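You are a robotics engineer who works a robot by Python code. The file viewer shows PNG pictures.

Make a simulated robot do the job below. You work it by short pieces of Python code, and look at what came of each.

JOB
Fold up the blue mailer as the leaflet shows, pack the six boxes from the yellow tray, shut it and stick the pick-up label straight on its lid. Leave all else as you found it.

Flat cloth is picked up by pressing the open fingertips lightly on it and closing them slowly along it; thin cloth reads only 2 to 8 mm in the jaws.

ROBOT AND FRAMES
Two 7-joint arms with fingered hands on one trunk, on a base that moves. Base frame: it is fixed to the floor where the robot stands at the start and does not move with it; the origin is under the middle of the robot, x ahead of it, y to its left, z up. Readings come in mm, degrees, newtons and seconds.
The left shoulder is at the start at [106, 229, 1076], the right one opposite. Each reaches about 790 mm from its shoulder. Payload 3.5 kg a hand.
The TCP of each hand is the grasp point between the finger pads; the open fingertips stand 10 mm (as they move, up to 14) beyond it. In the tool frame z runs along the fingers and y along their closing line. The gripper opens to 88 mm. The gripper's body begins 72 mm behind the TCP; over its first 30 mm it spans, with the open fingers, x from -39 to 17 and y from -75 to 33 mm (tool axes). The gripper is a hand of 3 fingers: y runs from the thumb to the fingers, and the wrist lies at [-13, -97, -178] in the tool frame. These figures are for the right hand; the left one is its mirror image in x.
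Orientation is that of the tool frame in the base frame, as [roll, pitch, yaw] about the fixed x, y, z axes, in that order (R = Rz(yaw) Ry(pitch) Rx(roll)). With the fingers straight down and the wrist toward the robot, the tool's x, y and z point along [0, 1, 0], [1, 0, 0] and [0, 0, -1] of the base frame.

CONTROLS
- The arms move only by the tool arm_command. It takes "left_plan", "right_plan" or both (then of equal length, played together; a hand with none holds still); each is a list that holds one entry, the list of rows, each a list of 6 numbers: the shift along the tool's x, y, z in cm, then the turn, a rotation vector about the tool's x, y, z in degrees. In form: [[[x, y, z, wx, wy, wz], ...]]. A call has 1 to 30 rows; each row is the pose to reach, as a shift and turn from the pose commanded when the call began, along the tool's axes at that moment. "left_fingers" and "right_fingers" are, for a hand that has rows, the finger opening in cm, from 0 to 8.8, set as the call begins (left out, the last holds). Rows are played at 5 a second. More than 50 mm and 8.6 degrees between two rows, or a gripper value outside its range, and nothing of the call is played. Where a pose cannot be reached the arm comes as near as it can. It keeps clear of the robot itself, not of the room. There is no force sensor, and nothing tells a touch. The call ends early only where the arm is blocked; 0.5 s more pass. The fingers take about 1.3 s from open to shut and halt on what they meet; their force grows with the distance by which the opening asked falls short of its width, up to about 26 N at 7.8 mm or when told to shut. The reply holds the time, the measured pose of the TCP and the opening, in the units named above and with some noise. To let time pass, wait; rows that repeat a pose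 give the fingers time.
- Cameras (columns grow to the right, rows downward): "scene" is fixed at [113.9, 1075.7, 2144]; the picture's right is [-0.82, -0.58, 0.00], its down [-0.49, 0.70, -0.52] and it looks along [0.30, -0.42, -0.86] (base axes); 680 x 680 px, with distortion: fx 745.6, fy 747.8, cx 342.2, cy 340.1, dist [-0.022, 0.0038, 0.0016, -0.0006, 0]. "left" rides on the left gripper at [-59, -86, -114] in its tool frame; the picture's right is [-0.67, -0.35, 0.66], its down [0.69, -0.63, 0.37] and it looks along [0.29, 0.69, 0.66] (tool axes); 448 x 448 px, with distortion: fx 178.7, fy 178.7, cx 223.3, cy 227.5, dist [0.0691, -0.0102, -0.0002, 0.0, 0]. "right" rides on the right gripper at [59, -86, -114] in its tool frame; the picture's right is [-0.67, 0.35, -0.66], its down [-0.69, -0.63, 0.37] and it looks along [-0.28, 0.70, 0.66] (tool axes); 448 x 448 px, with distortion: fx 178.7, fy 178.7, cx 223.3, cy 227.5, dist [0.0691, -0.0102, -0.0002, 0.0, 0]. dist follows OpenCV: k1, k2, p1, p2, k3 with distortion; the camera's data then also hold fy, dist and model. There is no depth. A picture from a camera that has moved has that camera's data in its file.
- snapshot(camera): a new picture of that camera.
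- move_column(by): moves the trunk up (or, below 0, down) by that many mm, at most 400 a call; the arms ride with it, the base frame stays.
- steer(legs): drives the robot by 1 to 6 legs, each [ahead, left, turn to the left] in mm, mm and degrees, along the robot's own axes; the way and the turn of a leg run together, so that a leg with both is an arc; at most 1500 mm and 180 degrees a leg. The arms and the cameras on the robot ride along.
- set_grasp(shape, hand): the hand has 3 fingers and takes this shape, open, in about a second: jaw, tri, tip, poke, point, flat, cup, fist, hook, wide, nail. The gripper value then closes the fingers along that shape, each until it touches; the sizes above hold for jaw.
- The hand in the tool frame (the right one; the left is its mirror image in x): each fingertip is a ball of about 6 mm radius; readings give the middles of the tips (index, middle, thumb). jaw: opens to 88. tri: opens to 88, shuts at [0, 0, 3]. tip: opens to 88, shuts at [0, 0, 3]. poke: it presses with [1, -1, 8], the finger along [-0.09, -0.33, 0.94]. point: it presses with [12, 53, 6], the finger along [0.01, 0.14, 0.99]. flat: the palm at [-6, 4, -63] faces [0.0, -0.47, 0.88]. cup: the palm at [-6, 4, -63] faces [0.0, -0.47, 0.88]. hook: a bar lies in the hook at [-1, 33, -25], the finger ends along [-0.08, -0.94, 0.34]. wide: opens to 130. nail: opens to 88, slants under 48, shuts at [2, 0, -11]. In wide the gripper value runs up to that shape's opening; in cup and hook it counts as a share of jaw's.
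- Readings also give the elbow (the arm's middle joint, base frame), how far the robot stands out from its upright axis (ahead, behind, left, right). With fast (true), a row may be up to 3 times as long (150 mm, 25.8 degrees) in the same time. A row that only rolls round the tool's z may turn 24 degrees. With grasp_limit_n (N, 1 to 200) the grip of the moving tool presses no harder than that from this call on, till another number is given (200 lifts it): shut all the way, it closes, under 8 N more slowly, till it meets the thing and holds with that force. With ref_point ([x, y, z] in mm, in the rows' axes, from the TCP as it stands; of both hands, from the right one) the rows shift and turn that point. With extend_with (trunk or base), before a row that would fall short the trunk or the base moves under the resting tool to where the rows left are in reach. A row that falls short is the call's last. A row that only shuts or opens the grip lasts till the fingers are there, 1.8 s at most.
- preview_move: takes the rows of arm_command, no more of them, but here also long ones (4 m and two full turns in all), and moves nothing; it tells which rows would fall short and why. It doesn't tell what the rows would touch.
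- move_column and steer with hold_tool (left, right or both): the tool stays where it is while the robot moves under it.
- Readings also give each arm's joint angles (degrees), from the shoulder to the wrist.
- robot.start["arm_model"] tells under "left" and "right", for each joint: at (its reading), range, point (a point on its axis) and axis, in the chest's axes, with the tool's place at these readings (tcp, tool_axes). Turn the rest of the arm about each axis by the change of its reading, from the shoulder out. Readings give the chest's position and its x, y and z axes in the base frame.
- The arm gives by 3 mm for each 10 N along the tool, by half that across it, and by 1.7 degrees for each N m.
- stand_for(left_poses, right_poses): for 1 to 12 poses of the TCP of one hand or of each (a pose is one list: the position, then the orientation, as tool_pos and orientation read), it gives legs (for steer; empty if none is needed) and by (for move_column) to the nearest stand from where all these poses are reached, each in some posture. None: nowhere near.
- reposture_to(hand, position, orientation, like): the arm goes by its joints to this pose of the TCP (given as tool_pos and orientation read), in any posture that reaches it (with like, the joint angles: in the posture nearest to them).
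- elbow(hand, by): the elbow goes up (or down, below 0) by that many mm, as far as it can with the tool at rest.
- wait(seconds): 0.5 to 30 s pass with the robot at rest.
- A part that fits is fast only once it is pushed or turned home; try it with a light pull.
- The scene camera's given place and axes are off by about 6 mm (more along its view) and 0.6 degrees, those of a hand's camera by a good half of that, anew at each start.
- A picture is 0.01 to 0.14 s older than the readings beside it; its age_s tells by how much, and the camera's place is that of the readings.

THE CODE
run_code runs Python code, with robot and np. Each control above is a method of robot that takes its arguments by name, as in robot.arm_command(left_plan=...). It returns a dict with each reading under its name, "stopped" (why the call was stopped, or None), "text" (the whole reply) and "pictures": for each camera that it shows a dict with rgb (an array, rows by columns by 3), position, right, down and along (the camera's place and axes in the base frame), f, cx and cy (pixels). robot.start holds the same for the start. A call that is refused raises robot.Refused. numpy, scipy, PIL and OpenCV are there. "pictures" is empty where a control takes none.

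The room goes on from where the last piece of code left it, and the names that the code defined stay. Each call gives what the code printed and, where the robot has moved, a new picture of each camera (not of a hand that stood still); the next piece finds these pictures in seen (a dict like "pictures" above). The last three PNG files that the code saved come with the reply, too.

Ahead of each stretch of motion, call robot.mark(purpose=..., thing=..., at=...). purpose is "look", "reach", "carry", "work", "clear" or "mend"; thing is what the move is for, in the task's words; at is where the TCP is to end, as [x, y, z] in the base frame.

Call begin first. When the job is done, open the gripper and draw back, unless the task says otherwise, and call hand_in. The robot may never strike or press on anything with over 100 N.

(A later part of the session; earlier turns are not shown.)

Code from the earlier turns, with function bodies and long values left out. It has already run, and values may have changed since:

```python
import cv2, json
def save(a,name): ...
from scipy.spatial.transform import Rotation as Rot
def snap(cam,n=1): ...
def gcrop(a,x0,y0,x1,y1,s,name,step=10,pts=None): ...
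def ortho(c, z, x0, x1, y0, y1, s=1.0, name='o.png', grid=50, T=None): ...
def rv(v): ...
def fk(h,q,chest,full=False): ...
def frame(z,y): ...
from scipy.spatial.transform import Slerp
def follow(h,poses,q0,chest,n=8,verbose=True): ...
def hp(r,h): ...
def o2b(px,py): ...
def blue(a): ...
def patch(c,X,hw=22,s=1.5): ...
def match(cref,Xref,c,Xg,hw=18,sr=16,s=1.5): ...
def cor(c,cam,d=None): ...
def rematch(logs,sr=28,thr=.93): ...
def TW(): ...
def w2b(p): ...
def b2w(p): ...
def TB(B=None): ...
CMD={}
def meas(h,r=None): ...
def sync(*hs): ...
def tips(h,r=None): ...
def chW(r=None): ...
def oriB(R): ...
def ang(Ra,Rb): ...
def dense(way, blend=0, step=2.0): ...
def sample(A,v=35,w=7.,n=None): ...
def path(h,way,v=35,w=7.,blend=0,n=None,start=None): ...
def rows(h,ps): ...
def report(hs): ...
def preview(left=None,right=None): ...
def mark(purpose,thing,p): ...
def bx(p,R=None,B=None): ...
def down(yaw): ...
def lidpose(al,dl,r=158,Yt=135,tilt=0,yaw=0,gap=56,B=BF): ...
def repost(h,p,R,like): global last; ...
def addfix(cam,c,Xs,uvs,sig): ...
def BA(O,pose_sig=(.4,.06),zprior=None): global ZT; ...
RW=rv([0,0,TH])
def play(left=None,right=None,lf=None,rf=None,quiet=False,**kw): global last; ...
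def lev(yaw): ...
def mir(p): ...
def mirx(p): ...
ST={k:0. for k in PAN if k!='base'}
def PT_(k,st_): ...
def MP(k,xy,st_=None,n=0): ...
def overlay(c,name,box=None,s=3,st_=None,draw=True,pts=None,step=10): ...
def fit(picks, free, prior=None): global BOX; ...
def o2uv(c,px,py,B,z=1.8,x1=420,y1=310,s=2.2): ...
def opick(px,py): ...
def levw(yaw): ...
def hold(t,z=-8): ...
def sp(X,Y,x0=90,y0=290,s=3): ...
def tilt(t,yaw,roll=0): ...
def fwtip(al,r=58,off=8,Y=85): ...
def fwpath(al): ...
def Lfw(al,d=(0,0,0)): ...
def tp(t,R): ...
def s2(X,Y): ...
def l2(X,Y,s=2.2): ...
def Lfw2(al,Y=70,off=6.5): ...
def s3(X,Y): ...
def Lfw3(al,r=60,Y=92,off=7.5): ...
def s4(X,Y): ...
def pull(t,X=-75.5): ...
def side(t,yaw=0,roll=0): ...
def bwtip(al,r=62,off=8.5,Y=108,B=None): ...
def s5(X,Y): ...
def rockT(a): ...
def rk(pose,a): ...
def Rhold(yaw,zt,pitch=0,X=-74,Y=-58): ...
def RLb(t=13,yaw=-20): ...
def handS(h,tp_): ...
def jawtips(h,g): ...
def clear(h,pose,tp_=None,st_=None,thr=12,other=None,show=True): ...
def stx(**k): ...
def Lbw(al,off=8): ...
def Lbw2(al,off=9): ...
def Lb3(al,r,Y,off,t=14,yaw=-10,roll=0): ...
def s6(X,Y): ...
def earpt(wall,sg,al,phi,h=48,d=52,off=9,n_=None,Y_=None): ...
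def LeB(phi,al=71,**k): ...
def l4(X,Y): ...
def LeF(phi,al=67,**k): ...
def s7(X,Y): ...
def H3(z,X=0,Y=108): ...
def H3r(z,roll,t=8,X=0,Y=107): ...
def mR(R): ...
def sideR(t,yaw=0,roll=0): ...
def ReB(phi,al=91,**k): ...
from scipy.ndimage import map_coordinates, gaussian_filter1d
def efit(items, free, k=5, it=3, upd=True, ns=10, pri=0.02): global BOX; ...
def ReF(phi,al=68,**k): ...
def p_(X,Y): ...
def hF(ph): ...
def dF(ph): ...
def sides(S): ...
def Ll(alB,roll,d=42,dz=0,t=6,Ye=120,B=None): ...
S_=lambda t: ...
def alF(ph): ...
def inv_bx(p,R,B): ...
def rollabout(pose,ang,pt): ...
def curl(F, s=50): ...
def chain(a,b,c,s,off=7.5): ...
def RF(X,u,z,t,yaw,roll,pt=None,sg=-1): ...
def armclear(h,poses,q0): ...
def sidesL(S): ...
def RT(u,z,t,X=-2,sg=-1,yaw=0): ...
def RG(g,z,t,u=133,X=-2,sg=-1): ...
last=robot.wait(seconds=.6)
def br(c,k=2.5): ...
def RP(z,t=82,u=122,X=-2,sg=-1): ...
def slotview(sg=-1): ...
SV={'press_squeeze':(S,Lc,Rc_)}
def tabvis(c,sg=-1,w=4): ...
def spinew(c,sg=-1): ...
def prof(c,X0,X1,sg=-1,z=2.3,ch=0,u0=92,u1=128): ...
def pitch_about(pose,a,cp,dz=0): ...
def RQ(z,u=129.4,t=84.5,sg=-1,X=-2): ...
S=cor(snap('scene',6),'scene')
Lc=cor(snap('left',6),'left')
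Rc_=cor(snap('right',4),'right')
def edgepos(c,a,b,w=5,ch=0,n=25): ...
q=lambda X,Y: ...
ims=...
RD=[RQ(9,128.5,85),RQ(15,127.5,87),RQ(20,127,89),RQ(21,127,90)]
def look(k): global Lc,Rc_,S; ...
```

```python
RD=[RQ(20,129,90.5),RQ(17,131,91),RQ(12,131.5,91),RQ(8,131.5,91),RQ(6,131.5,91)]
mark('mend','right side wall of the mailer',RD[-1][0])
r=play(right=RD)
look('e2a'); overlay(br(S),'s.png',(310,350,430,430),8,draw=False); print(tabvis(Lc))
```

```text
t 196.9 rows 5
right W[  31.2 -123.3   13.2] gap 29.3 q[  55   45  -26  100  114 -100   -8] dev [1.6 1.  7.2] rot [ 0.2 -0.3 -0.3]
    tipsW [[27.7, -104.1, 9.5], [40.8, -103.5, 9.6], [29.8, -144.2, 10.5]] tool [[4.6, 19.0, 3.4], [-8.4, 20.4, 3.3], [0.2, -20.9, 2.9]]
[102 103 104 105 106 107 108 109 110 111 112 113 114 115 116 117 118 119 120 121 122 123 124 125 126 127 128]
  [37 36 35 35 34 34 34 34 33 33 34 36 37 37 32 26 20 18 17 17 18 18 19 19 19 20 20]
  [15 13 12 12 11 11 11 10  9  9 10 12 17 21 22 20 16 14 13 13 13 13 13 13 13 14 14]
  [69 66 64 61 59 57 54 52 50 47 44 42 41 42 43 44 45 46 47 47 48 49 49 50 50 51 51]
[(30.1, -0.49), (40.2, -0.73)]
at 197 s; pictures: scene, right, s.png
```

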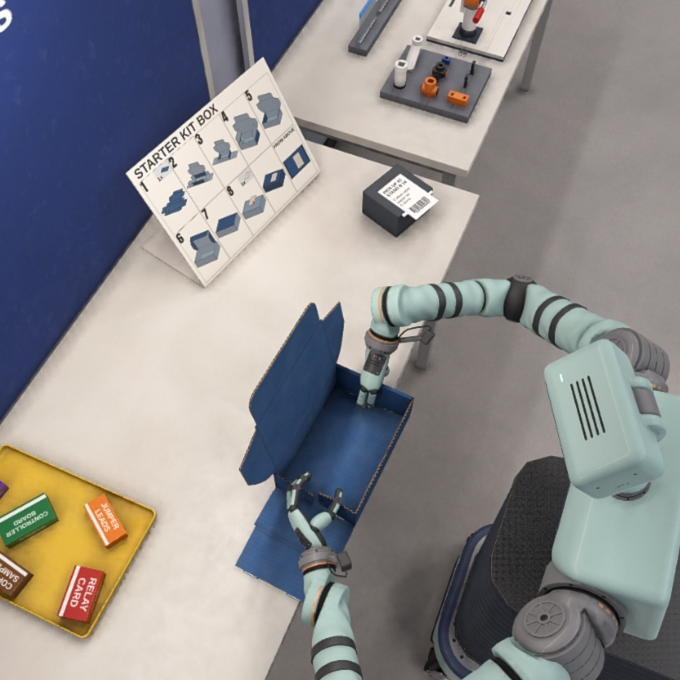

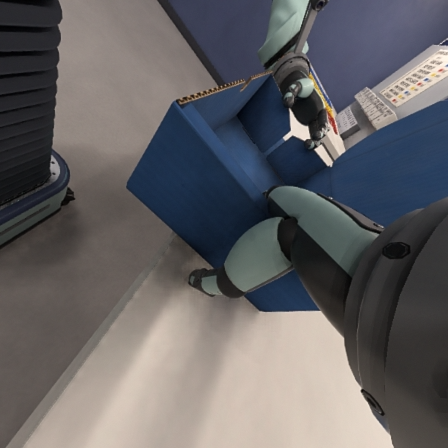

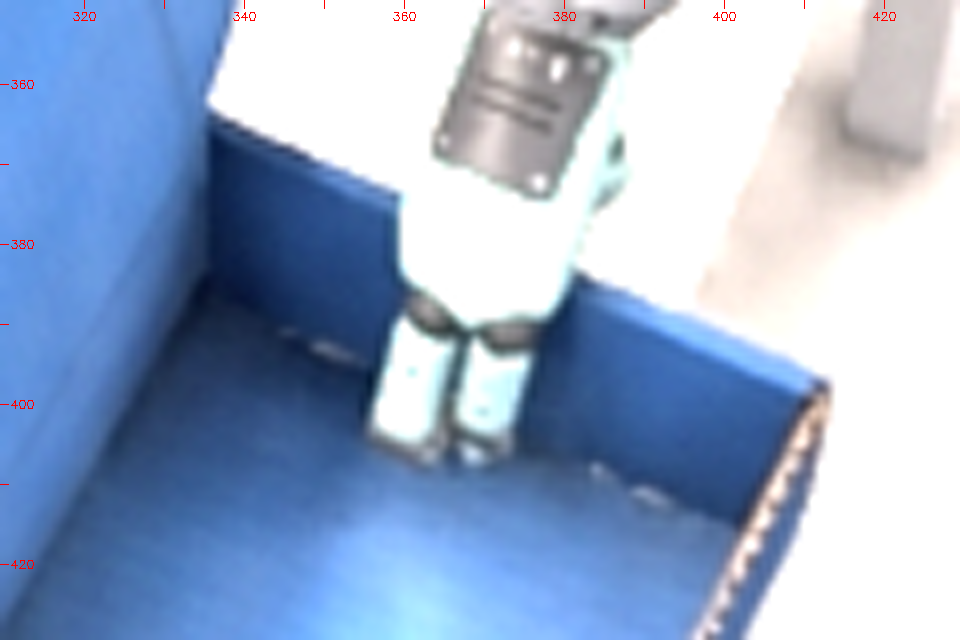

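```python
RD=[RQ(12,131.5,90),RQ(18,131.5,87.5),RQ(19,131.5,85.5),RQ(17,131.5,85.5)]
mark('mend','right side wall of the mailer',RQ(3,131.5,85.5)[0])
r=play(right=RD)
look('e2b'); print(tabvis(Lc))
```

```text
t 198.2 rows 4
right W[  30.2 -125.2   16.3] gap 28.4 q[ 52  45 -23 101 116 -97 -11] dev [ 0.6 -0.9 -0.7] rot [-0.  -0.2 -0.2]
    tipsW [[27.1, -103.4, 14.0], [41.5, -104.3, 15.3], [28.9, -145.8, 11.7]] tool [[4.3, 21.4, 3.9], [-10.1, 21.4, 2.7], [0.2, -20.9, 2.9]]
[102 103 104 105 106 107 108 109 110 111 112 113 114 115 116 117 118 119 120 121 122 123 124 125 126 127 128]
  [38 38 38 37 37 37 36 36 35 35 35 38 42 46 44 36 27 22 20 20 20 20 21 21 21 22 22]
  [19 18 18 17 17 17 16 16 15 14 14 16 21 26 29 26 21 16 14 13 13 13 13 13 14 14 14]
  [74 73 71 70 68 66 64 62 59 57 55 53 52 51 50 49 49 49 49 50 50 50 51 51 51 52 52]
[(28.8, -0.22), (47.7, -0.45)]
at 198 s; pictures: scene, right
```

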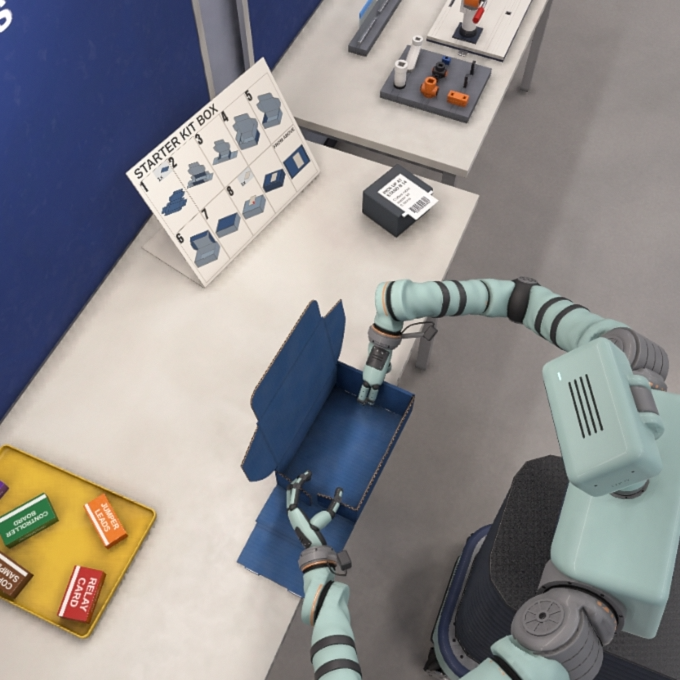

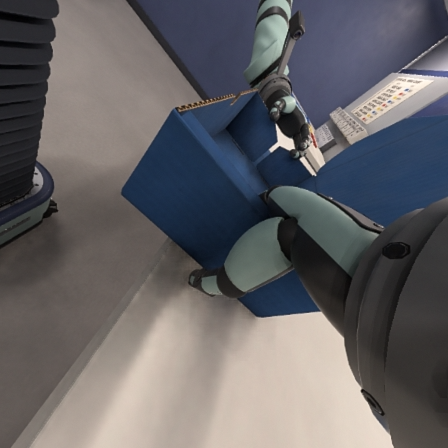

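```python
def fitbox(S,upd=True,k=4):
    its=sidesL(S)+[(S,'tuck',(385,-80),(385,80),0),(S,'dL',(228,180),(284,180),0),(S,'dL',(288,174),(307,120),0)]
    efit(its,['x','y','th','lid'],k=k,upd=upd)
for k in('press_squeeze','sl5','rel6','e2a','e2b'): print(k,end=' '); efit(sidesL(SV[k][0]),['x','y','th'],k=4,upd=False)
overlay(S,'s.png',(220,290,480,610),3)
```

```text
press_squeeze {'x': np.float64(38.8), 'y': np.float64(6.2), 'th': np.float64(-3.1)} res [ 0.  -0.   0.1  0. ]
sl5 {'x': np.float64(39.0), 'y': np.float64(6.2), 'th': np.float64(-3.0)} res [ 0.  0. -0.  0.]
rel6 {'x': np.float64(39.3), 'y': np.float64(6.1), 'th': np.float64(-2.9)} res [ 0.  0.  0. -0.]
e2a {'x': np.float64(38.8), 'y': np.float64(6.1), 'th': np.float64(-3.0)} res [ 0.  -0.   0.1  0. ]
e2b {'x': np.float64(39.2), 'y': np.float64(-0.2), 'th': np.float64(-3.1)} res [ 0.  -0.   0.2 -0.1]
at 198 s; pictures: s.png
```

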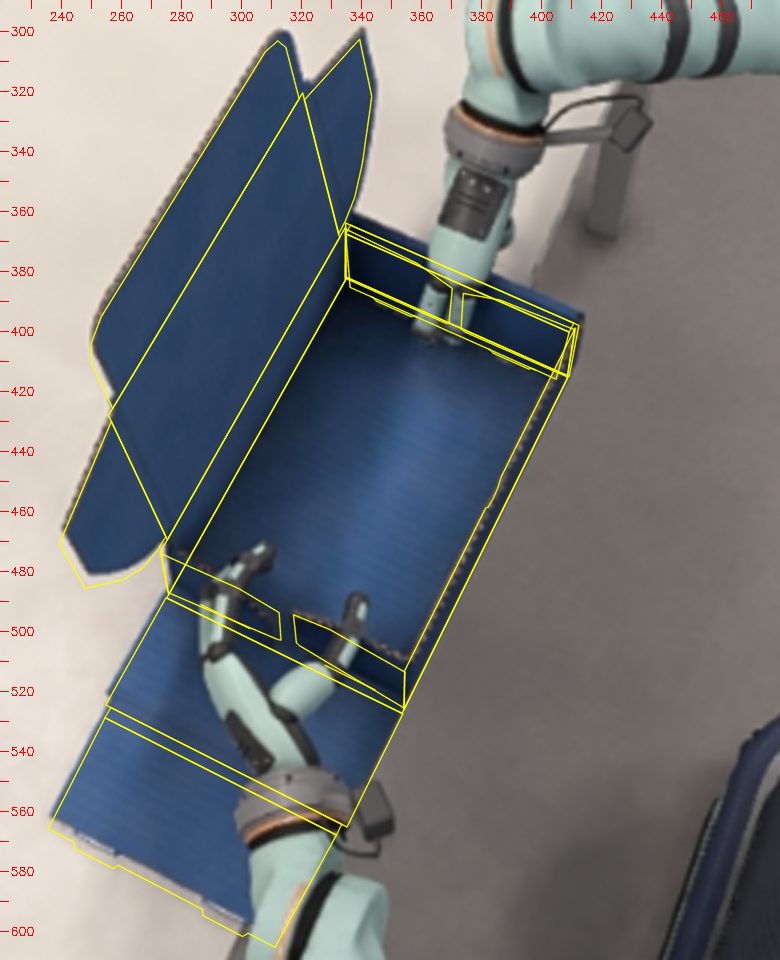

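```python
ST.update(x=39.2,y=0.3,th=-3.1); BOX=[39.2,0.3,-3.1]
Rn=RQ(23,120,88,X=-36); print(Rn[0])
clear('right',Rn,14,thr=10)
def Lpress(z,X=22,u=118.5,t=50,yaw=10,sg=-1,pt=(2,6.3,3)):
    R=tilt(t,-90+yaw,0); pt=np.array(pt,float)
    if sg>0: R=mR(R); pt=pt*[-1,1,1]
    return bx(np.array([X,sg*u,z])-R@pt,R)
for t in(40,55,70):
  for yw in(0,15):
    P=Lpress(84,t=t,yaw=yw); print(t,yw,P[0].round(),(jawtips('left',0)@P[1].T+P[0]).round().tolist(),end=''); clear('left',P,0,thr=15,other=('right',Rn,jawtips('right',14)))
    o=follow('left',[('c',*CMD['left']),('p',*P)],np.array(last['left_joint angles']),chW(),n=14,verbose=False); print('      ',o[-1][1].round(),round(o[-1][2],1),fk('left',o[-1][1],chW(),True)[2][3].round())
```

```text
[  -3.24 -117.58   23.  ]
    thbT-oR 1, thb-oR 3, thbT-eFR 3, midT-iR 4, idxT-iR 4, thb-eFR 5, mid-iR 6, idx-iR 7, thb-sR 7, thbT-iR 8, palm-sR 8, midT-eFR 8, idxT-eFR 8, palm-iR 9, thb-iR 10
40 0 [  53. -113.   81.] [[48.0, -119.0, 84.0], [62.0, -120.0, 84.0], [53.0, -110.0, 75.0]]    idxT-sR 0, midT-sR 0, thbT-iR 1, idxT-iR 2, midT-iR 2, thbT-sR 2, idxT-oR 3, midT-oR 3, mid-sR 4, idx-sR 4, thb-iR 5, mid-iR 6, idx-iR 6, thb-sR 6, idx-oR 7, mid-oR 7, wrist-lid 7, thbT-oR 8, thbT-eBR 9, midT-eBR 9, thb-oR 12, thb-eBR 12, mid-eBR 13, idxT-eBR 14, wrist-dL 14, flange-lid 14, idx-OTHER palm 19
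       [ 84.  34. -74.  76. -15.  41.  67.] 0.0 [-95. 309. 176.]
40 15 [  51. -113.   81.] [[48.0, -121.0, 84.0], [62.0, -118.0, 84.0], [51.0, -111.0, 75.0]]    cam-front -9, idxT-sR 0, thbT-iR 0, midT-sR 0, midT-iR 2, idxT-iR 2, thbT-sR 2, idxT-oR 2, thb-iR 4, midT-oR 4, idx-sR 4, mid-sR 5, thb-sR 5, mid-iR 6, idx-iR 6, idx-oR 6, thbT-oR 7, mid-oR 8, thbT-eBR 9, midT-eBR 9, thb-oR 11, thb-eBR 12, idxT-eBR 13, mid-eBR 13, idx-OTHER palm 18
       [ 82.  39. -75.  91.  16.  13.  51.] 0.0 [-103.  336.  175.]
55 0 [  53. -112.   83.] [[48.0, -119.0, 84.0], [62.0, -120.0, 84.0], [53.0, -108.0, 78.0]]    idxT-sR 0, midT-sR 0, idxT-iR 2, midT-iR 2, thbT-iR 3, idxT-oR 3, midT-oR 3, idx-sR 4, mid-sR 4, thbT-sR 4, idx-iR 6, mid-iR 6, idx-oR 7, mid-oR 7, thb-iR 7, thb-sR 8, midT-eBR 9, thbT-oR 10, thbT-eBR 12, mid-eBR 13, idxT-eBR 14, thb-oR 14, wrist-lid 15, idx-OTHER palm 18
       [ 96.  36. -84.  78. -23.  35.  85.] 0.0 [-82. 299. 238.]
55 15 [  51. -113.   83.] [[48.0, -121.0, 84.0], [62.0, -118.0, 84.0], [51.0, -109.0, 78.0]]    idxT-sR 0, midT-sR 0, midT-iR 2, idxT-iR 2, thbT-iR 2, idxT-oR 2, thbT-sR 4, midT-oR 4, idx-sR 4, mid-sR 4, mid-iR 6, thb-iR 6, idx-iR 6, idx-oR 6, thb-sR 7, mid-oR 7, thbT-oR 9, midT-eBR 9, thbT-eBR 12, thb-oR 13, mid-eBR 13, idxT-eBR 13, idx-OTHER palm 19
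       [102.  41. -93.  93.  19.   7.  68.] 0.0 [-84. 314. 270.]
70 0 [  53. -112.   85.] [[48.0, -119.0, 84.0], [62.0, -120.0, 84.0], [53.0, -107.0, 81.0]]    idxT-sR 0, midT-sR 0, idxT-iR 2, midT-iR 2, idxT-oR 3, midT-oR 3, idx-sR 4, mid-sR 4, thbT-iR 5, idx-iR 6, mid-iR 6, idx-oR 6, mid-oR 6, thbT-sR 6, midT-eBR 9, thb-iR 9, thb-sR 10, thbT-oR 12, mid-eBR 12, idxT-eBR 14, thbT-eBR 14, idx-OTHER palm 17
       [108.  34. -93.  77. -36.  37. 105.] 0.0 [-78. 271. 292.]
70 15 [  51. -113.   85.] [[48.0, -121.0, 84.0], [62.0, -118.0, 84.0], [50.0, -108.0, 81.0]]    idxT-sR 0, midT-sR 0, midT-iR 2, idxT-iR 2, idxT-oR 2, idx-sR 4, mid-sR 4, thbT-iR 4, midT-oR 4, thbT-sR 5, idx-oR 6, mid-iR 6, idx-iR 6, mid-oR 7, thb-iR 8, thb-sR 9, midT-eBR 9, thbT-oR 11, mid-eBR 13, idxT-eBR 13, thb-oR 14, thbT-eBR 15, idx-OTHER palm 20
       [ 121.   35. -111.   89.    0.   11.  102.] 0.0 [-89. 262. 353.]
at 198 s; pictures: none, as the robot has not moved
```

```python
RD=path('right',[RQ(21,123,87,X=-18),Rn],v=10,w=3,blend=4)
mark('mend','right side wall of the mailer',Rn[0])
r=play(right=RD,rf=16,grasp_limit_n=9); report(['left'])
S=cor(snap('scene',4),'scene'); efit(sidesL(S),['x','y','th'],k=4); ST['y']+=.6; BOX[1]=ST['y']
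look('e3a'); overlay(br(S),'s.png',(310,350,430,430),8,draw=False)
print([inv_bx(p,np.eye(3),BOX)[0].round(1) for p in tips('right')])
```

```text
t 200.4 rows 5
right W[  -1.8 -117.1   22. ] gap 12.1 q[ 51  48 -24 110 114 -97  -4] dev [ 1.4  0.5 -1. ] rot [ 0.3 -0.2 -0.1]
    tipsW [[-6.0, -104.3, 19.6], [7.8, -105.3, 19.2], [-2.7, -126.1, 19.4]] tool [[4.9, 12.5, 2.8], [-8.9, 12.2, 3.3], [0.4, -9.1, 2.2]]
left W[ 36.6 107.5  79.4] gap 46.7 q[ 66  74 -76 113  69  25  75] dev [-0.1 -0.4  5.2] rot [ 0.1 -0.8  0.2]
    tipsW [[65.8, 101.8, 86.2], [66.8, 102.5, 72.3], [6.5, 107.5, 76.5]] tool [[-5.5, 29.9, 3.5], [8.4, 30.0, 4.3], [0.9, -30.1, 1.7]]
{'x': np.float64(32.7), 'y': np.float64(3.5), 'th': np.float64(-6.1)} res [ 0.1 -0.  -0.  -0. ]
[102 103 104 105 106 107 108 109 110 111 112 113 114 115 116 117 118 119 120 121 122 123 124 125 126 127 128]
  [28 27 26 25 25 24 24 23 22 22 21 21 21 20 19 17 15 13 12 11 11 11 11 11 11 11 11]
  [22 21 20 19 18 18 17 17 16 16 15 14 14 14 14 15 15 15 15 14 14 14 14 14 14 14 15]
  [ 66  62  58  55  53  50  49  48  47  49  52  51  48  48  55  70  86  98 103 104 103 105 106 106 106 104 102]
[array([ -27. , -111.9,   19.6]), array([ -13.2, -111.4,   19.2]), array([ -21.4, -133.2,   19.4])]
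at 201 s; pictures: scene, right, s.png
```

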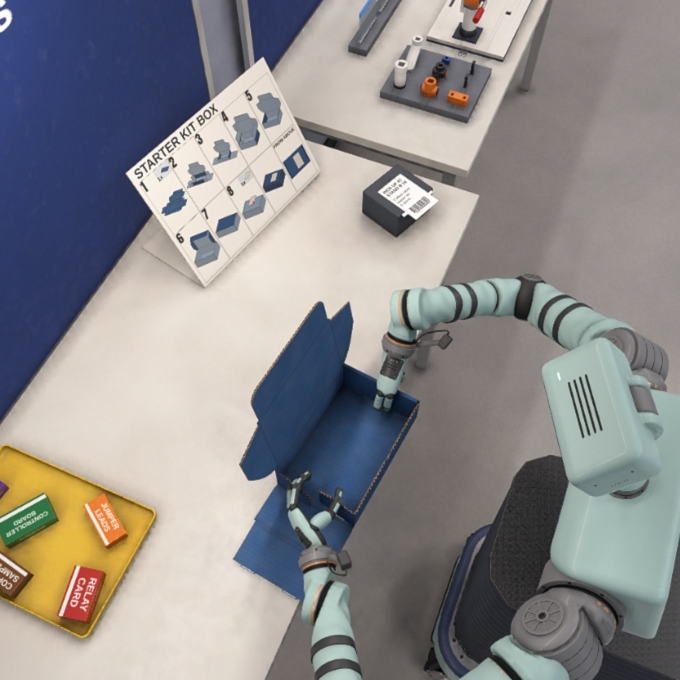

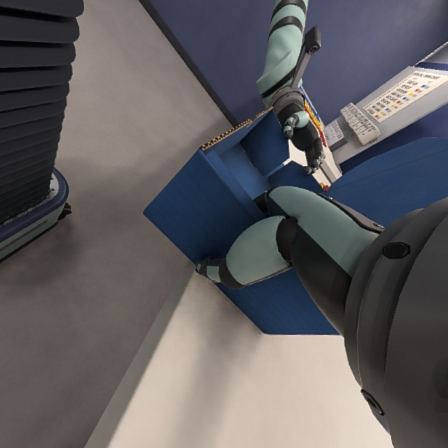

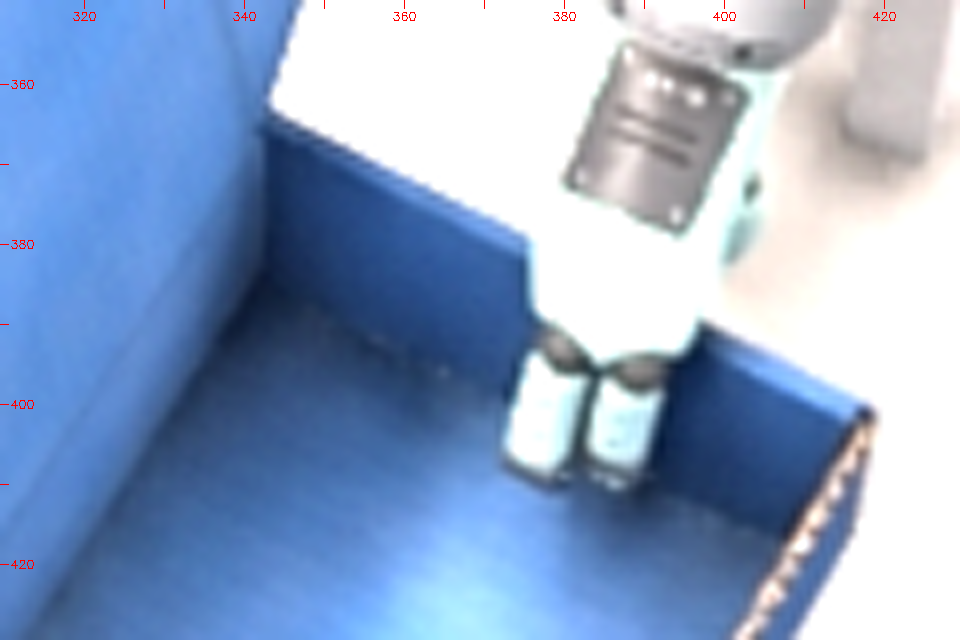

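```python
overlay(br(Lc,3),'l.png',(250,240,390,380),7,draw=False); print(tabvis(Lc))
overlay(br(Rc_,1.8),'r.png',(120,110,340,340),4.2,draw=False)
overlay(S,'s.png',(220,290,480,610),3)
```

```text
[(41.5, 0.26), (33.6, 0.2)]
at 201 s; pictures: l.png, r.png, s.png
```

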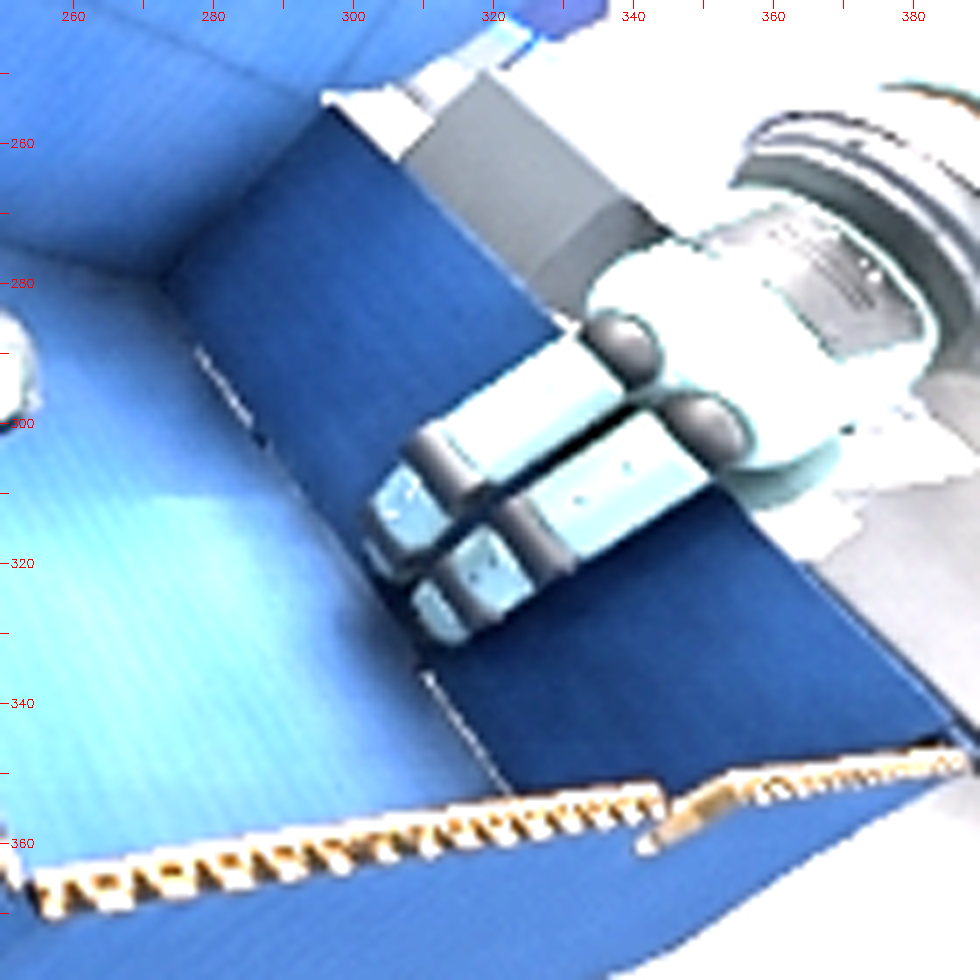

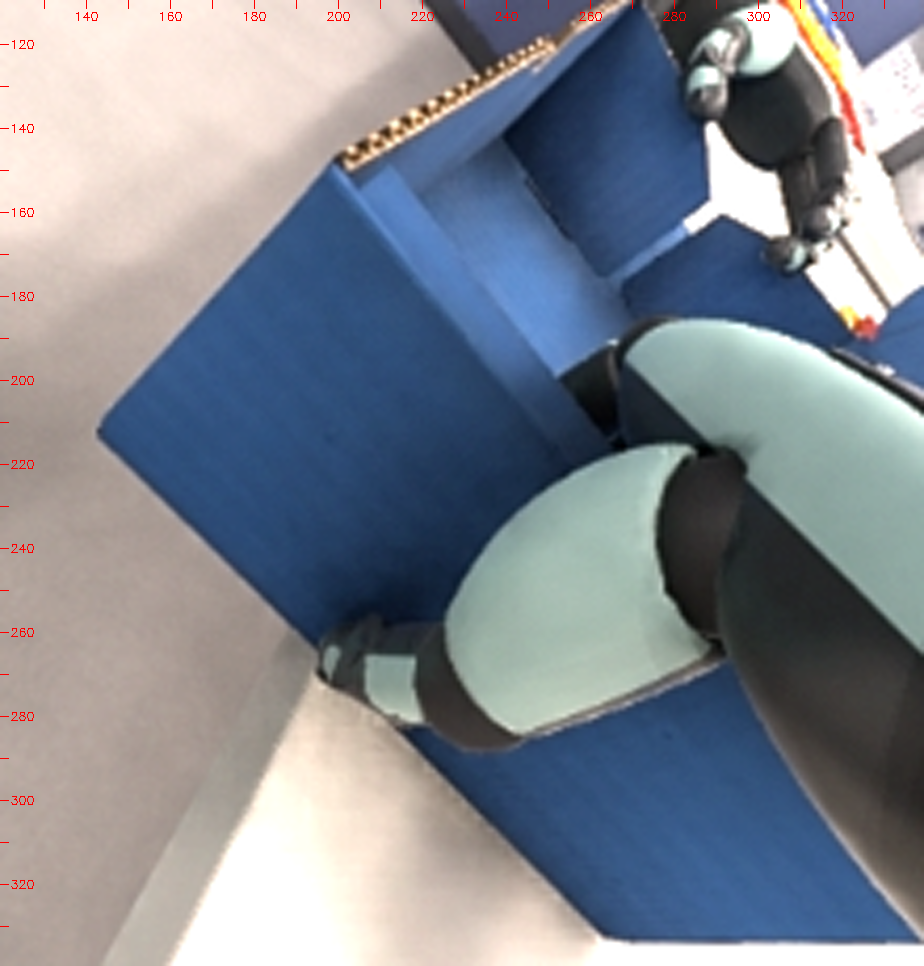

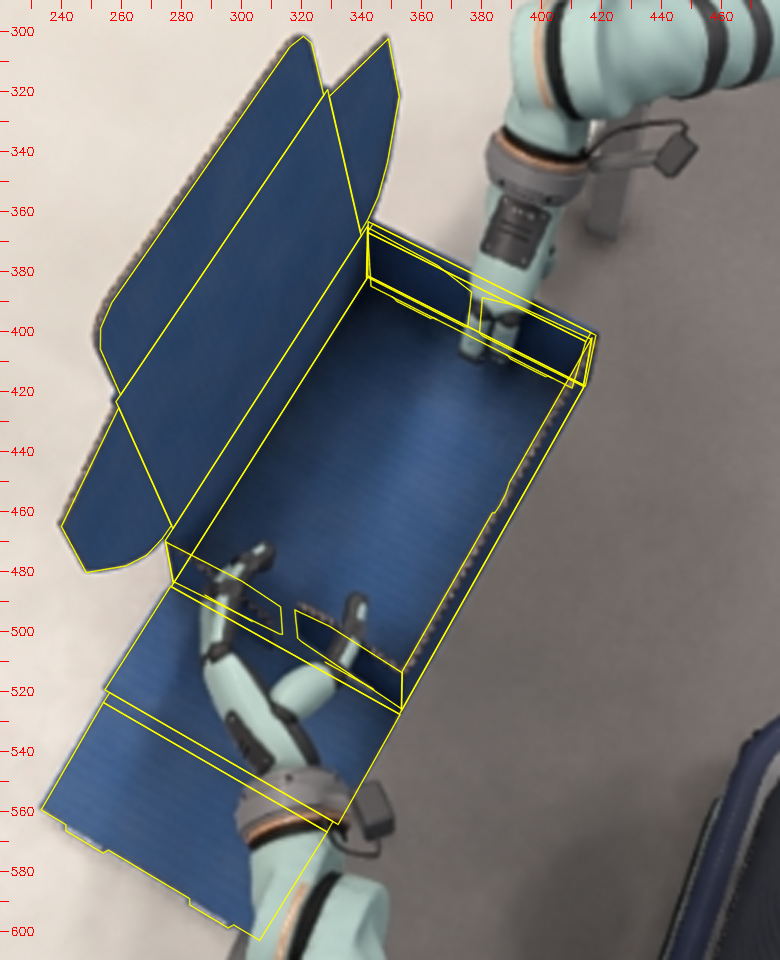

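```python
l0,RL0=CMD['left']; P1=Lpress(96,X=30,t=62,yaw=3); P2=Lpress(86,X=30,t=62,yaw=3)
sl=Slerp([0,1],Rot.from_matrix([RL0,P1[1]])); S_=lambda t:sl(t).as_matrix()
Lp=path('left',[(l0+[0,0,30],S_(.04)),((35,20,125),S_(.5)),(P1[0]+[0,18,12],S_(.93)),P1],v=30,w=8,blend=16)
rp=meas('right')
for i,p in enumerate(Lp): print(i,p[0].round(),end=''); clear('left',p,np.interp(i,[0,3],[48,0]),thr=16,other=('right',rp))
preview(left=Lp+[P2])
o=follow('left',[('c',*CMD['left'])]+[(str(i),*p) for i,p in enumerate(Lp)],np.array(last['left_joint angles']),chW(),n=3)
```

```text
0 [ 37. 108.  89.]    mid-eBL 7, thb-eFL 10, midT-eBL 14
1 [ 37. 101. 106.]    
2 [ 36.  86. 109.]    
3 [ 36.  72. 113.]    
4 [ 36.  57. 116.]    
5 [ 35.  43. 120.]    
6 [ 35.  28. 123.]    
7 [ 36.  12. 124.]    
8 [ 38.  -8. 121.]    
9 [ 41. -28. 118.]    
10 [ 43. -48. 115.]    
11 [ 45. -68. 111.]    idxT-OTHER palm 30
12 [ 48. -87. 108.]    idxT-OTHER palm 20
13 [  48. -103.  100.]    idx-OTHER palm 15
14 [  48. -110.   96.]    thbT-sR 11, thbT-iR 11, idxT-sR 12, midT-sR 12, idx-OTHER palm 13, idxT-iR 14, midT-iR 14, idxT-oR 14, midT-oR 14, thb-sR 15, thb-iR 15, thbT-oR 16
every row is in reach
  c        [ 57.  72. -66. 111.  59.  19.  86.] err 0.0 0.0 [-228.  491.  180.]
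  0        [ 59.  73. -67. 112.  57.  19.  87.] err 0.0 0.0 [-226.  493.  192.]
  1        [ 65.  75. -70. 112.  53.  20.  89.] err 0.0 0.0 [-217.  491.  210.]
  2        [ 70.  73. -74. 111.  46.  22.  90.] err 0.0 0.0 [-203.  482.  217.]
  3        [ 75.  71. -78. 109.  40.  23.  90.] err 0.0 0.0 [-189.  473.  225.]
  4        [ 79.  70. -80. 107.  33.  24.  91.] err 0.0 0.0 [-176.  462.  233.]
  5        [ 83.  68. -83. 105.  27.  25.  92.] err 0.0 0.0 [-164.  451.  241.]
  6        [ 87.  65. -84. 103.  20.  26.  93.] err 0.0 0.0 [-152.  439.  249.]
  7        [ 90.  63. -86. 101.  14.  27.  94.] err 0.0 0.0 [-140.  425.  256.]
  8        [ 93.  59. -87.  98.   7.  28.  94.] err 0.0 0.0 [-126.  406.  260.]
  9        [ 96.  55. -88.  95.   0.  29.  95.] err 0.0 0.0 [-114.  386.  264.]
  10       [ 98.  51. -88.  92.  -7.  30.  96.] err 0.0 0.0 [-103.  365.  268.]
  11       [100.  47. -88.  88. -14.  32.  97.] err 0.0 0.0 [-94. 344. 271.]
  12       [102.  43. -88.  85. -22.  33.  98.] err 0.0 0.0 [-87. 321. 274.]
  13       [102.  39. -87.  82. -29.  35.  99.] err 0.0 0.0 [-82. 303. 271.]
  14       [102.  38. -86.  81. -33.  35.  99.] err 0.0 0.0 [-80. 295. 267.]
at 201 s; pictures: scene
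```

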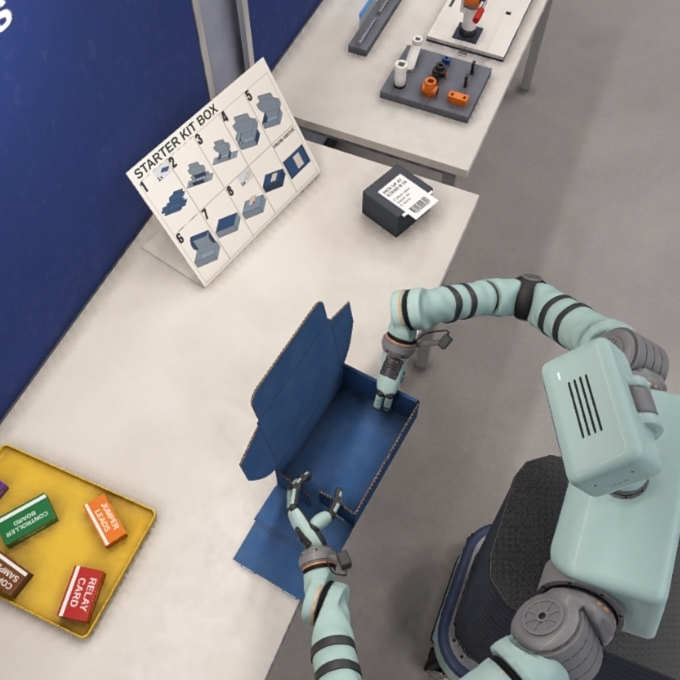

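```python
P1=Lpress(96,X=34,t=62,yaw=3)
Lp=path('left',[(l0+[0,0,30],S_(.04)),((35,20,125),S_(.5)),(P1[0]+[0,18,12],S_(.93)),P1],v=30,w=8,blend=16)
mark('reach','top of the right side wall',P1[0])
r=play(left=Lp,lf=0); report(['right'])
S=cor(snap('scene',4),'scene'); efit(sidesL(S),['x','y','th'],k=4); ST['y']+=.6; BOX[1]=ST['y']
Lc=cor(snap('left',4),'left'); Rc_=cor(snap('right',4),'right'); SV['e3b']=(S,Lc,Rc_)
overlay(S,'s.png',(220,290,480,610),3); overlay(br(Lc,2),'l.png',None,2.2); overlay(br(Rc_,1.8),'r.png',(120,110,340,340),4.2,draw=False)
print([inv_bx(p,np.eye(3),BOX)[0].round(1) for p in tips('left')])
```

```text
t 204.6 rows 15
left W[  55.3 -109.8   98.3] gap 0.0 q[ 114   37 -104   81    1   33   77] dev [3.1 0.5 2.6] rot [0.1 0.1 0.5]
    tipsW [[51.6, -108.0, 95.7], [64.4, -112.4, 97.0], [57.0, -110.9, 98.0]] tool [[-3.8, -2.6, 1.5], [9.2, 1.4, 2.1], [1.7, 0.8, 0.7]]
right W[  -0.2 -119.    22.3] gap 12.0 q[ 51  48 -24 110 114 -97  -4] dev [ 3.  -1.4 -0.7] rot [ 0.4 -0.2 -0.1]
    tipsW [[-4.0, -105.5, 18.8], [9.3, -107.1, 19.5], [-0.8, -131.7, 18.0]] tool [[4.5, 13.1, 4.0], [-8.9, 12.2, 3.3], [-0.1, -12.9, 3.7]]
{'x': np.float64(31.9), 'y': np.float64(0.2), 'th': np.float64(-5.6)} res [ 0.2 -0.1  0.  -0.2]
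[array([  30.2, -106.4,   95.7]), array([  43.4, -109.6,   97. ]), array([  35.8, -108.8,   98. ])]
at 205 s; pictures: scene, left, s.png, l.png, r.png
```

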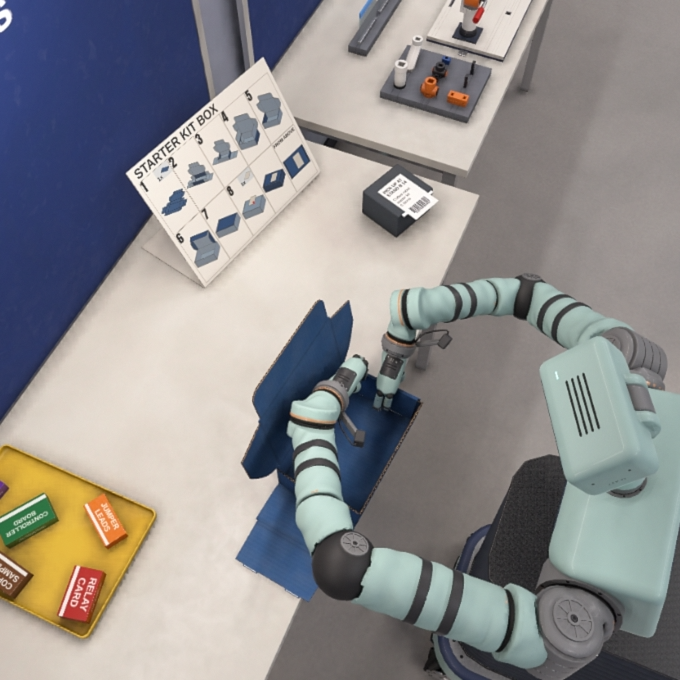

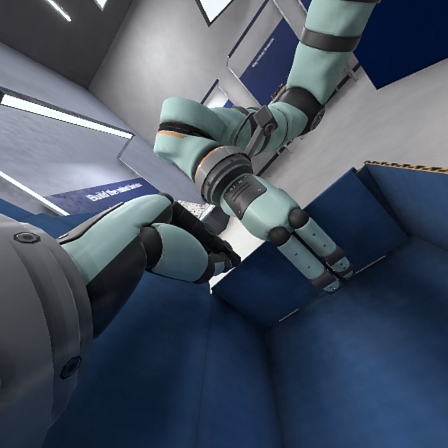

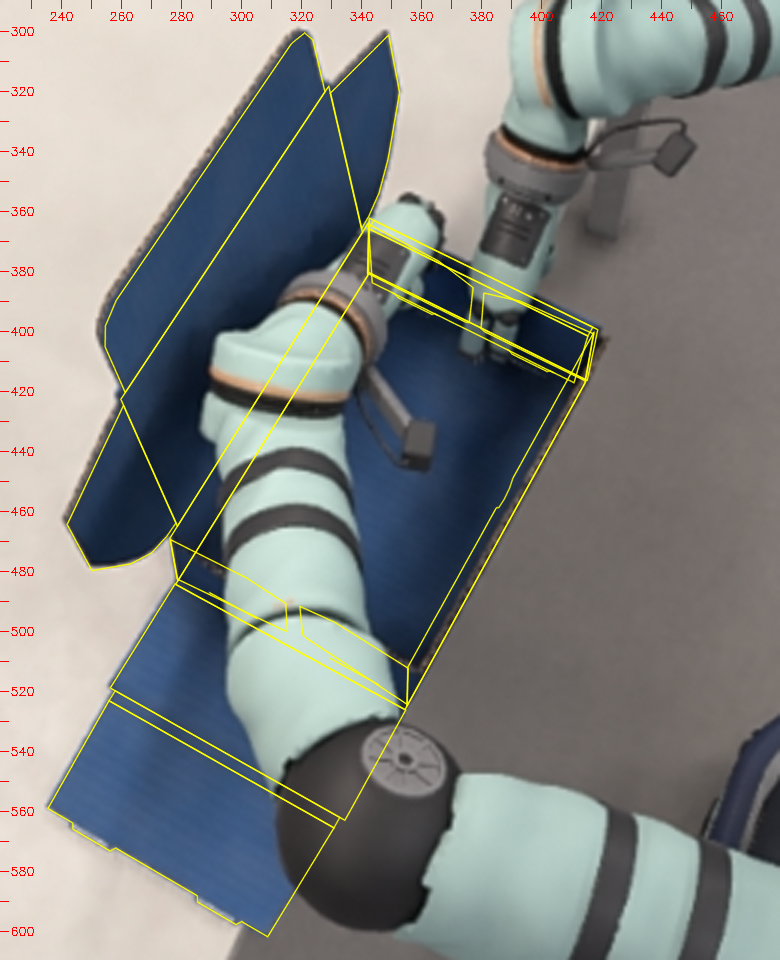

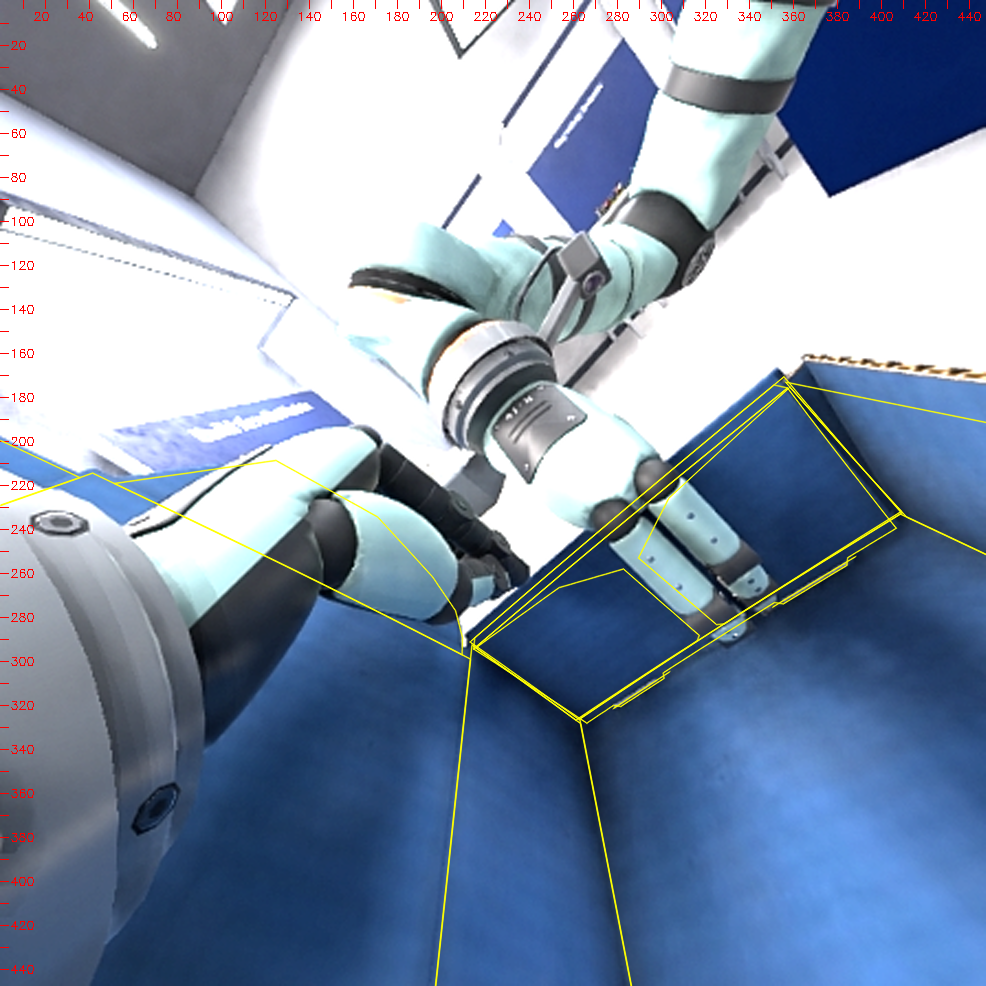

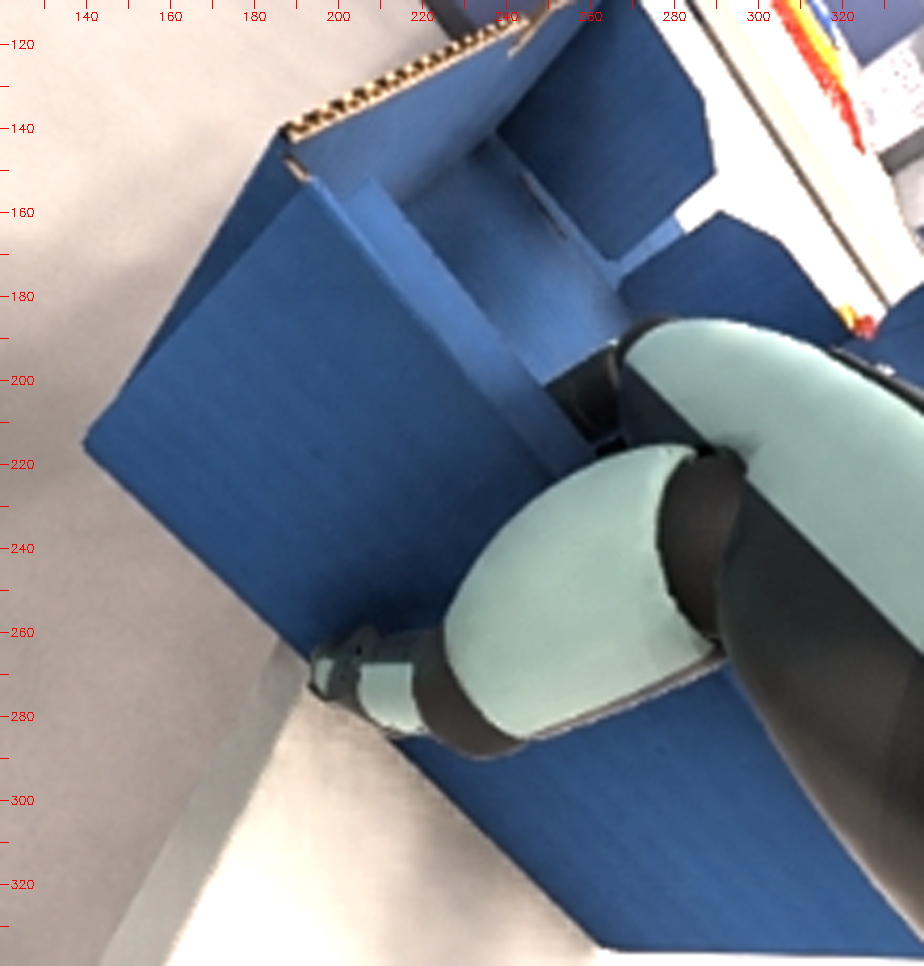

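```python
Lc=cor(snap('left',8),'left')
def footview(c,name,sg=-1,k=3):
    T=np.eye(4); o,Z=bx([0,sg*116.5,0],np.eye(3)); T[:3,:3]=RW@Z@np.array([[0,-sg*1.,0],[0,0,-sg*1.],[1,0,0]]); T[:3,3]=w2b(o)
    return ortho(br(c,k),0,-12,90,-85,85,s=5.8,name=name,grid=10,T=T)
footview(Lc,'f.png'); gcrop(br(Lc,3)['rgb'],255,290,325,340,13,'c1.png'); gcrop(br(Lc,3)['rgb'],345,235,415,285,13,'c2.png')
```

```text
at 205 s; pictures: f.png, c1.png, c2.png
```

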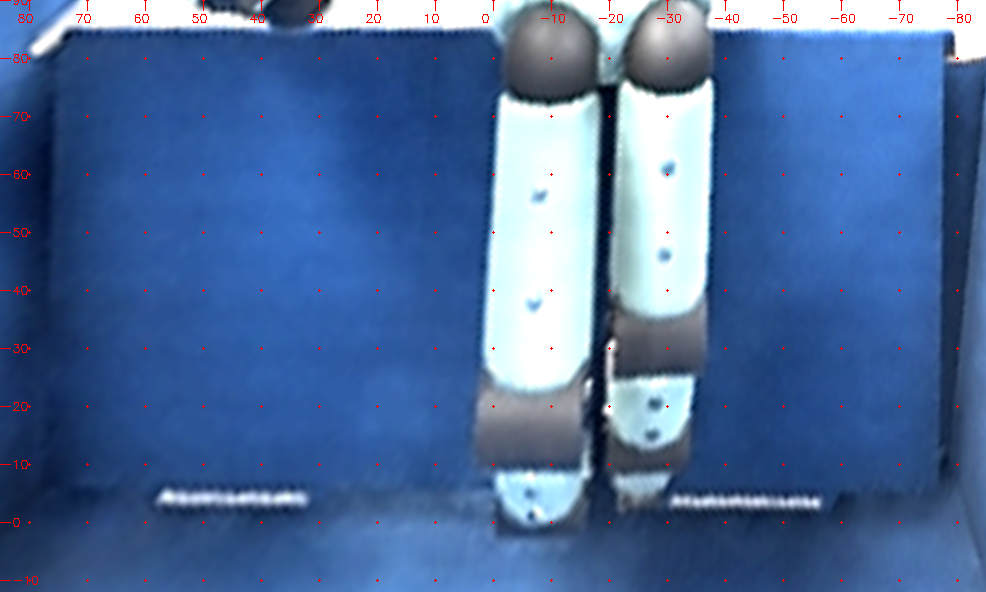

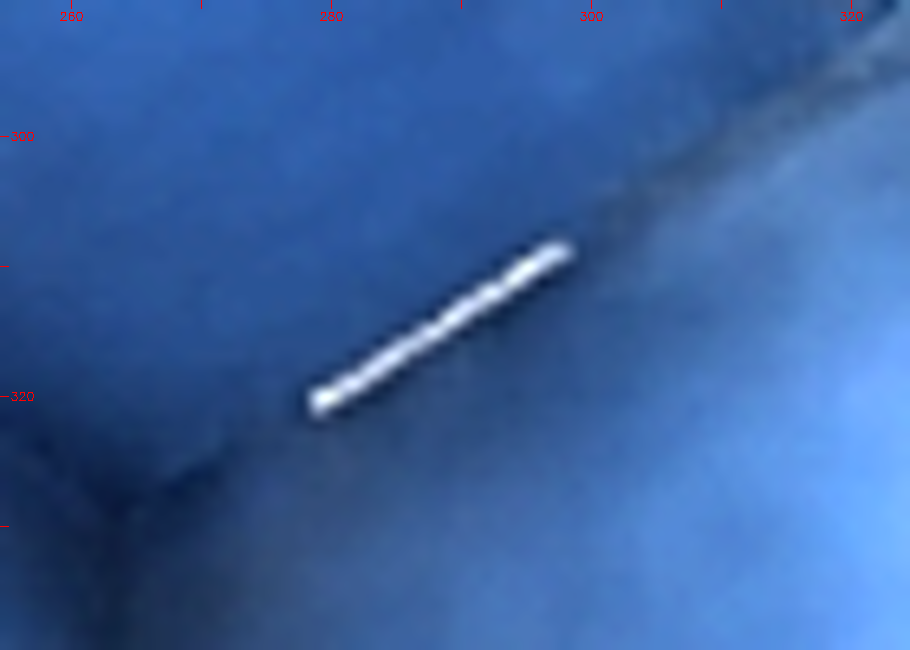

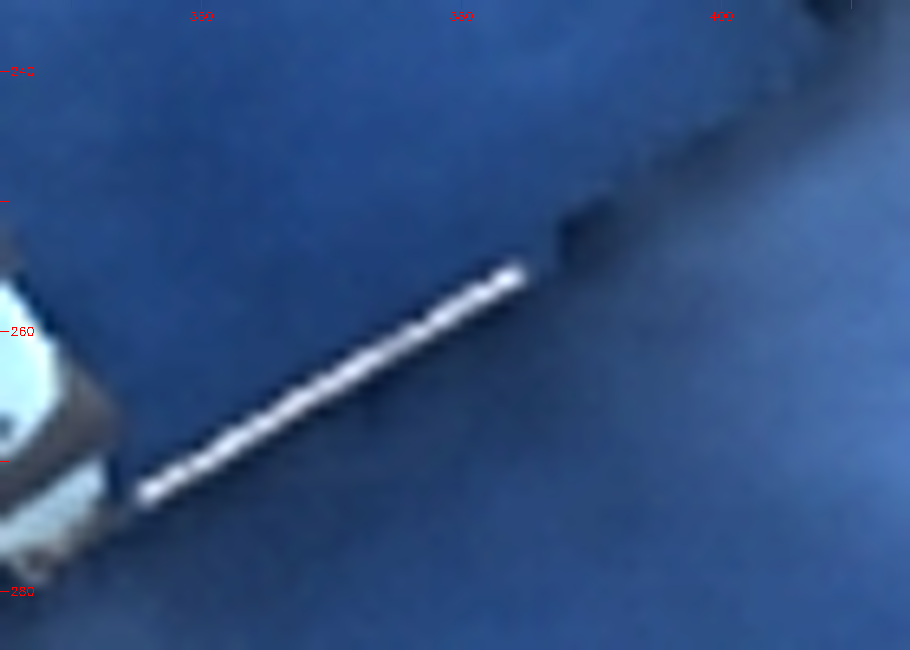

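```python
p,R=CMD['left']; Z=rv([0,0,BOX[2]]); d=Z@np.array([0,-11.,0])
Lp=[(p+d*.5+[0,0,-3],R),(p+d+[0,0,-8],R),(p+d+[0,0,-12],R),(p+d+[0,0,-16],R),(p+d+[0,0,-19],R),(p+d+[0,0,-20],R)]
mark('work','top of the right side wall',Lp[-1][0])
r=play(left=Lp); report(['right'])
S=cor(snap('scene',4),'scene'); efit(sidesL(S),['x','y','th'],k=4); ST['y']+=.6; BOX[1]=ST['y']
Lc=cor(snap('left',8),'left'); Rc_=cor(snap('right',4),'right'); SV['e3c']=(S,Lc,Rc_)
footview(Lc,'f.png'); overlay(br(Rc_,1.8),'r.png',(120,110,340,340),4.2,draw=False); overlay(br(Lc,2),'l.png',(170,150,420,360),4,draw=False)
print([inv_bx(p,np.eye(3),BOX)[0].round(1) for p in tips('left')],[inv_bx(p,np.eye(3),BOX)[0].round(1) for p in tips('right')])
```

```text
t 206.1 rows 6
left W[  53.  -120.2   77.8] gap 0.0 q[ 112   34 -104   79    1   32   76] dev [1.8 1.  2.1] rot [0.1 0.1 0.5]
    tipsW [[47.8, -118.4, 74.9], [62.4, -122.5, 76.9], [54.6, -121.4, 77.5]] tool [[-5.3, -2.8, 1.8], [9.5, 1.2, 1.6], [1.7, 0.8, 0.7]]
right W[  -0.4 -118.8   22.3] gap 11.7 q[ 51  48 -24 110 114 -97  -4] dev [ 2.8 -1.2 -0.7] rot [ 0.3 -0.2 -0.1]
    tipsW [[-4.2, -105.3, 18.8], [9.2, -107.0, 19.5], [-2.2, -131.1, 18.9]] tool [[4.5, 13.1, 4.0], [-8.9, 12.2, 3.3], [1.1, -12.5, 2.8]]
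{'x': np.float64(4.8), 'y': np.float64(4.8), 'th': np.float64(-12.8)} res [ 0.1 -1.  -0.1 -0. ]
[array([  69.4, -111.2,   74.9]), array([  84.5, -111.9,   76.9]), array([  76.7, -112.6,   77.5])] [array([  15.8, -110. ,   18.8]), array([  29.2, -108.7,   19.5]), array([  23.5, -134.7,   18.9])]
at 206 s; pictures: scene, left, f.png, r.png, l.png
```

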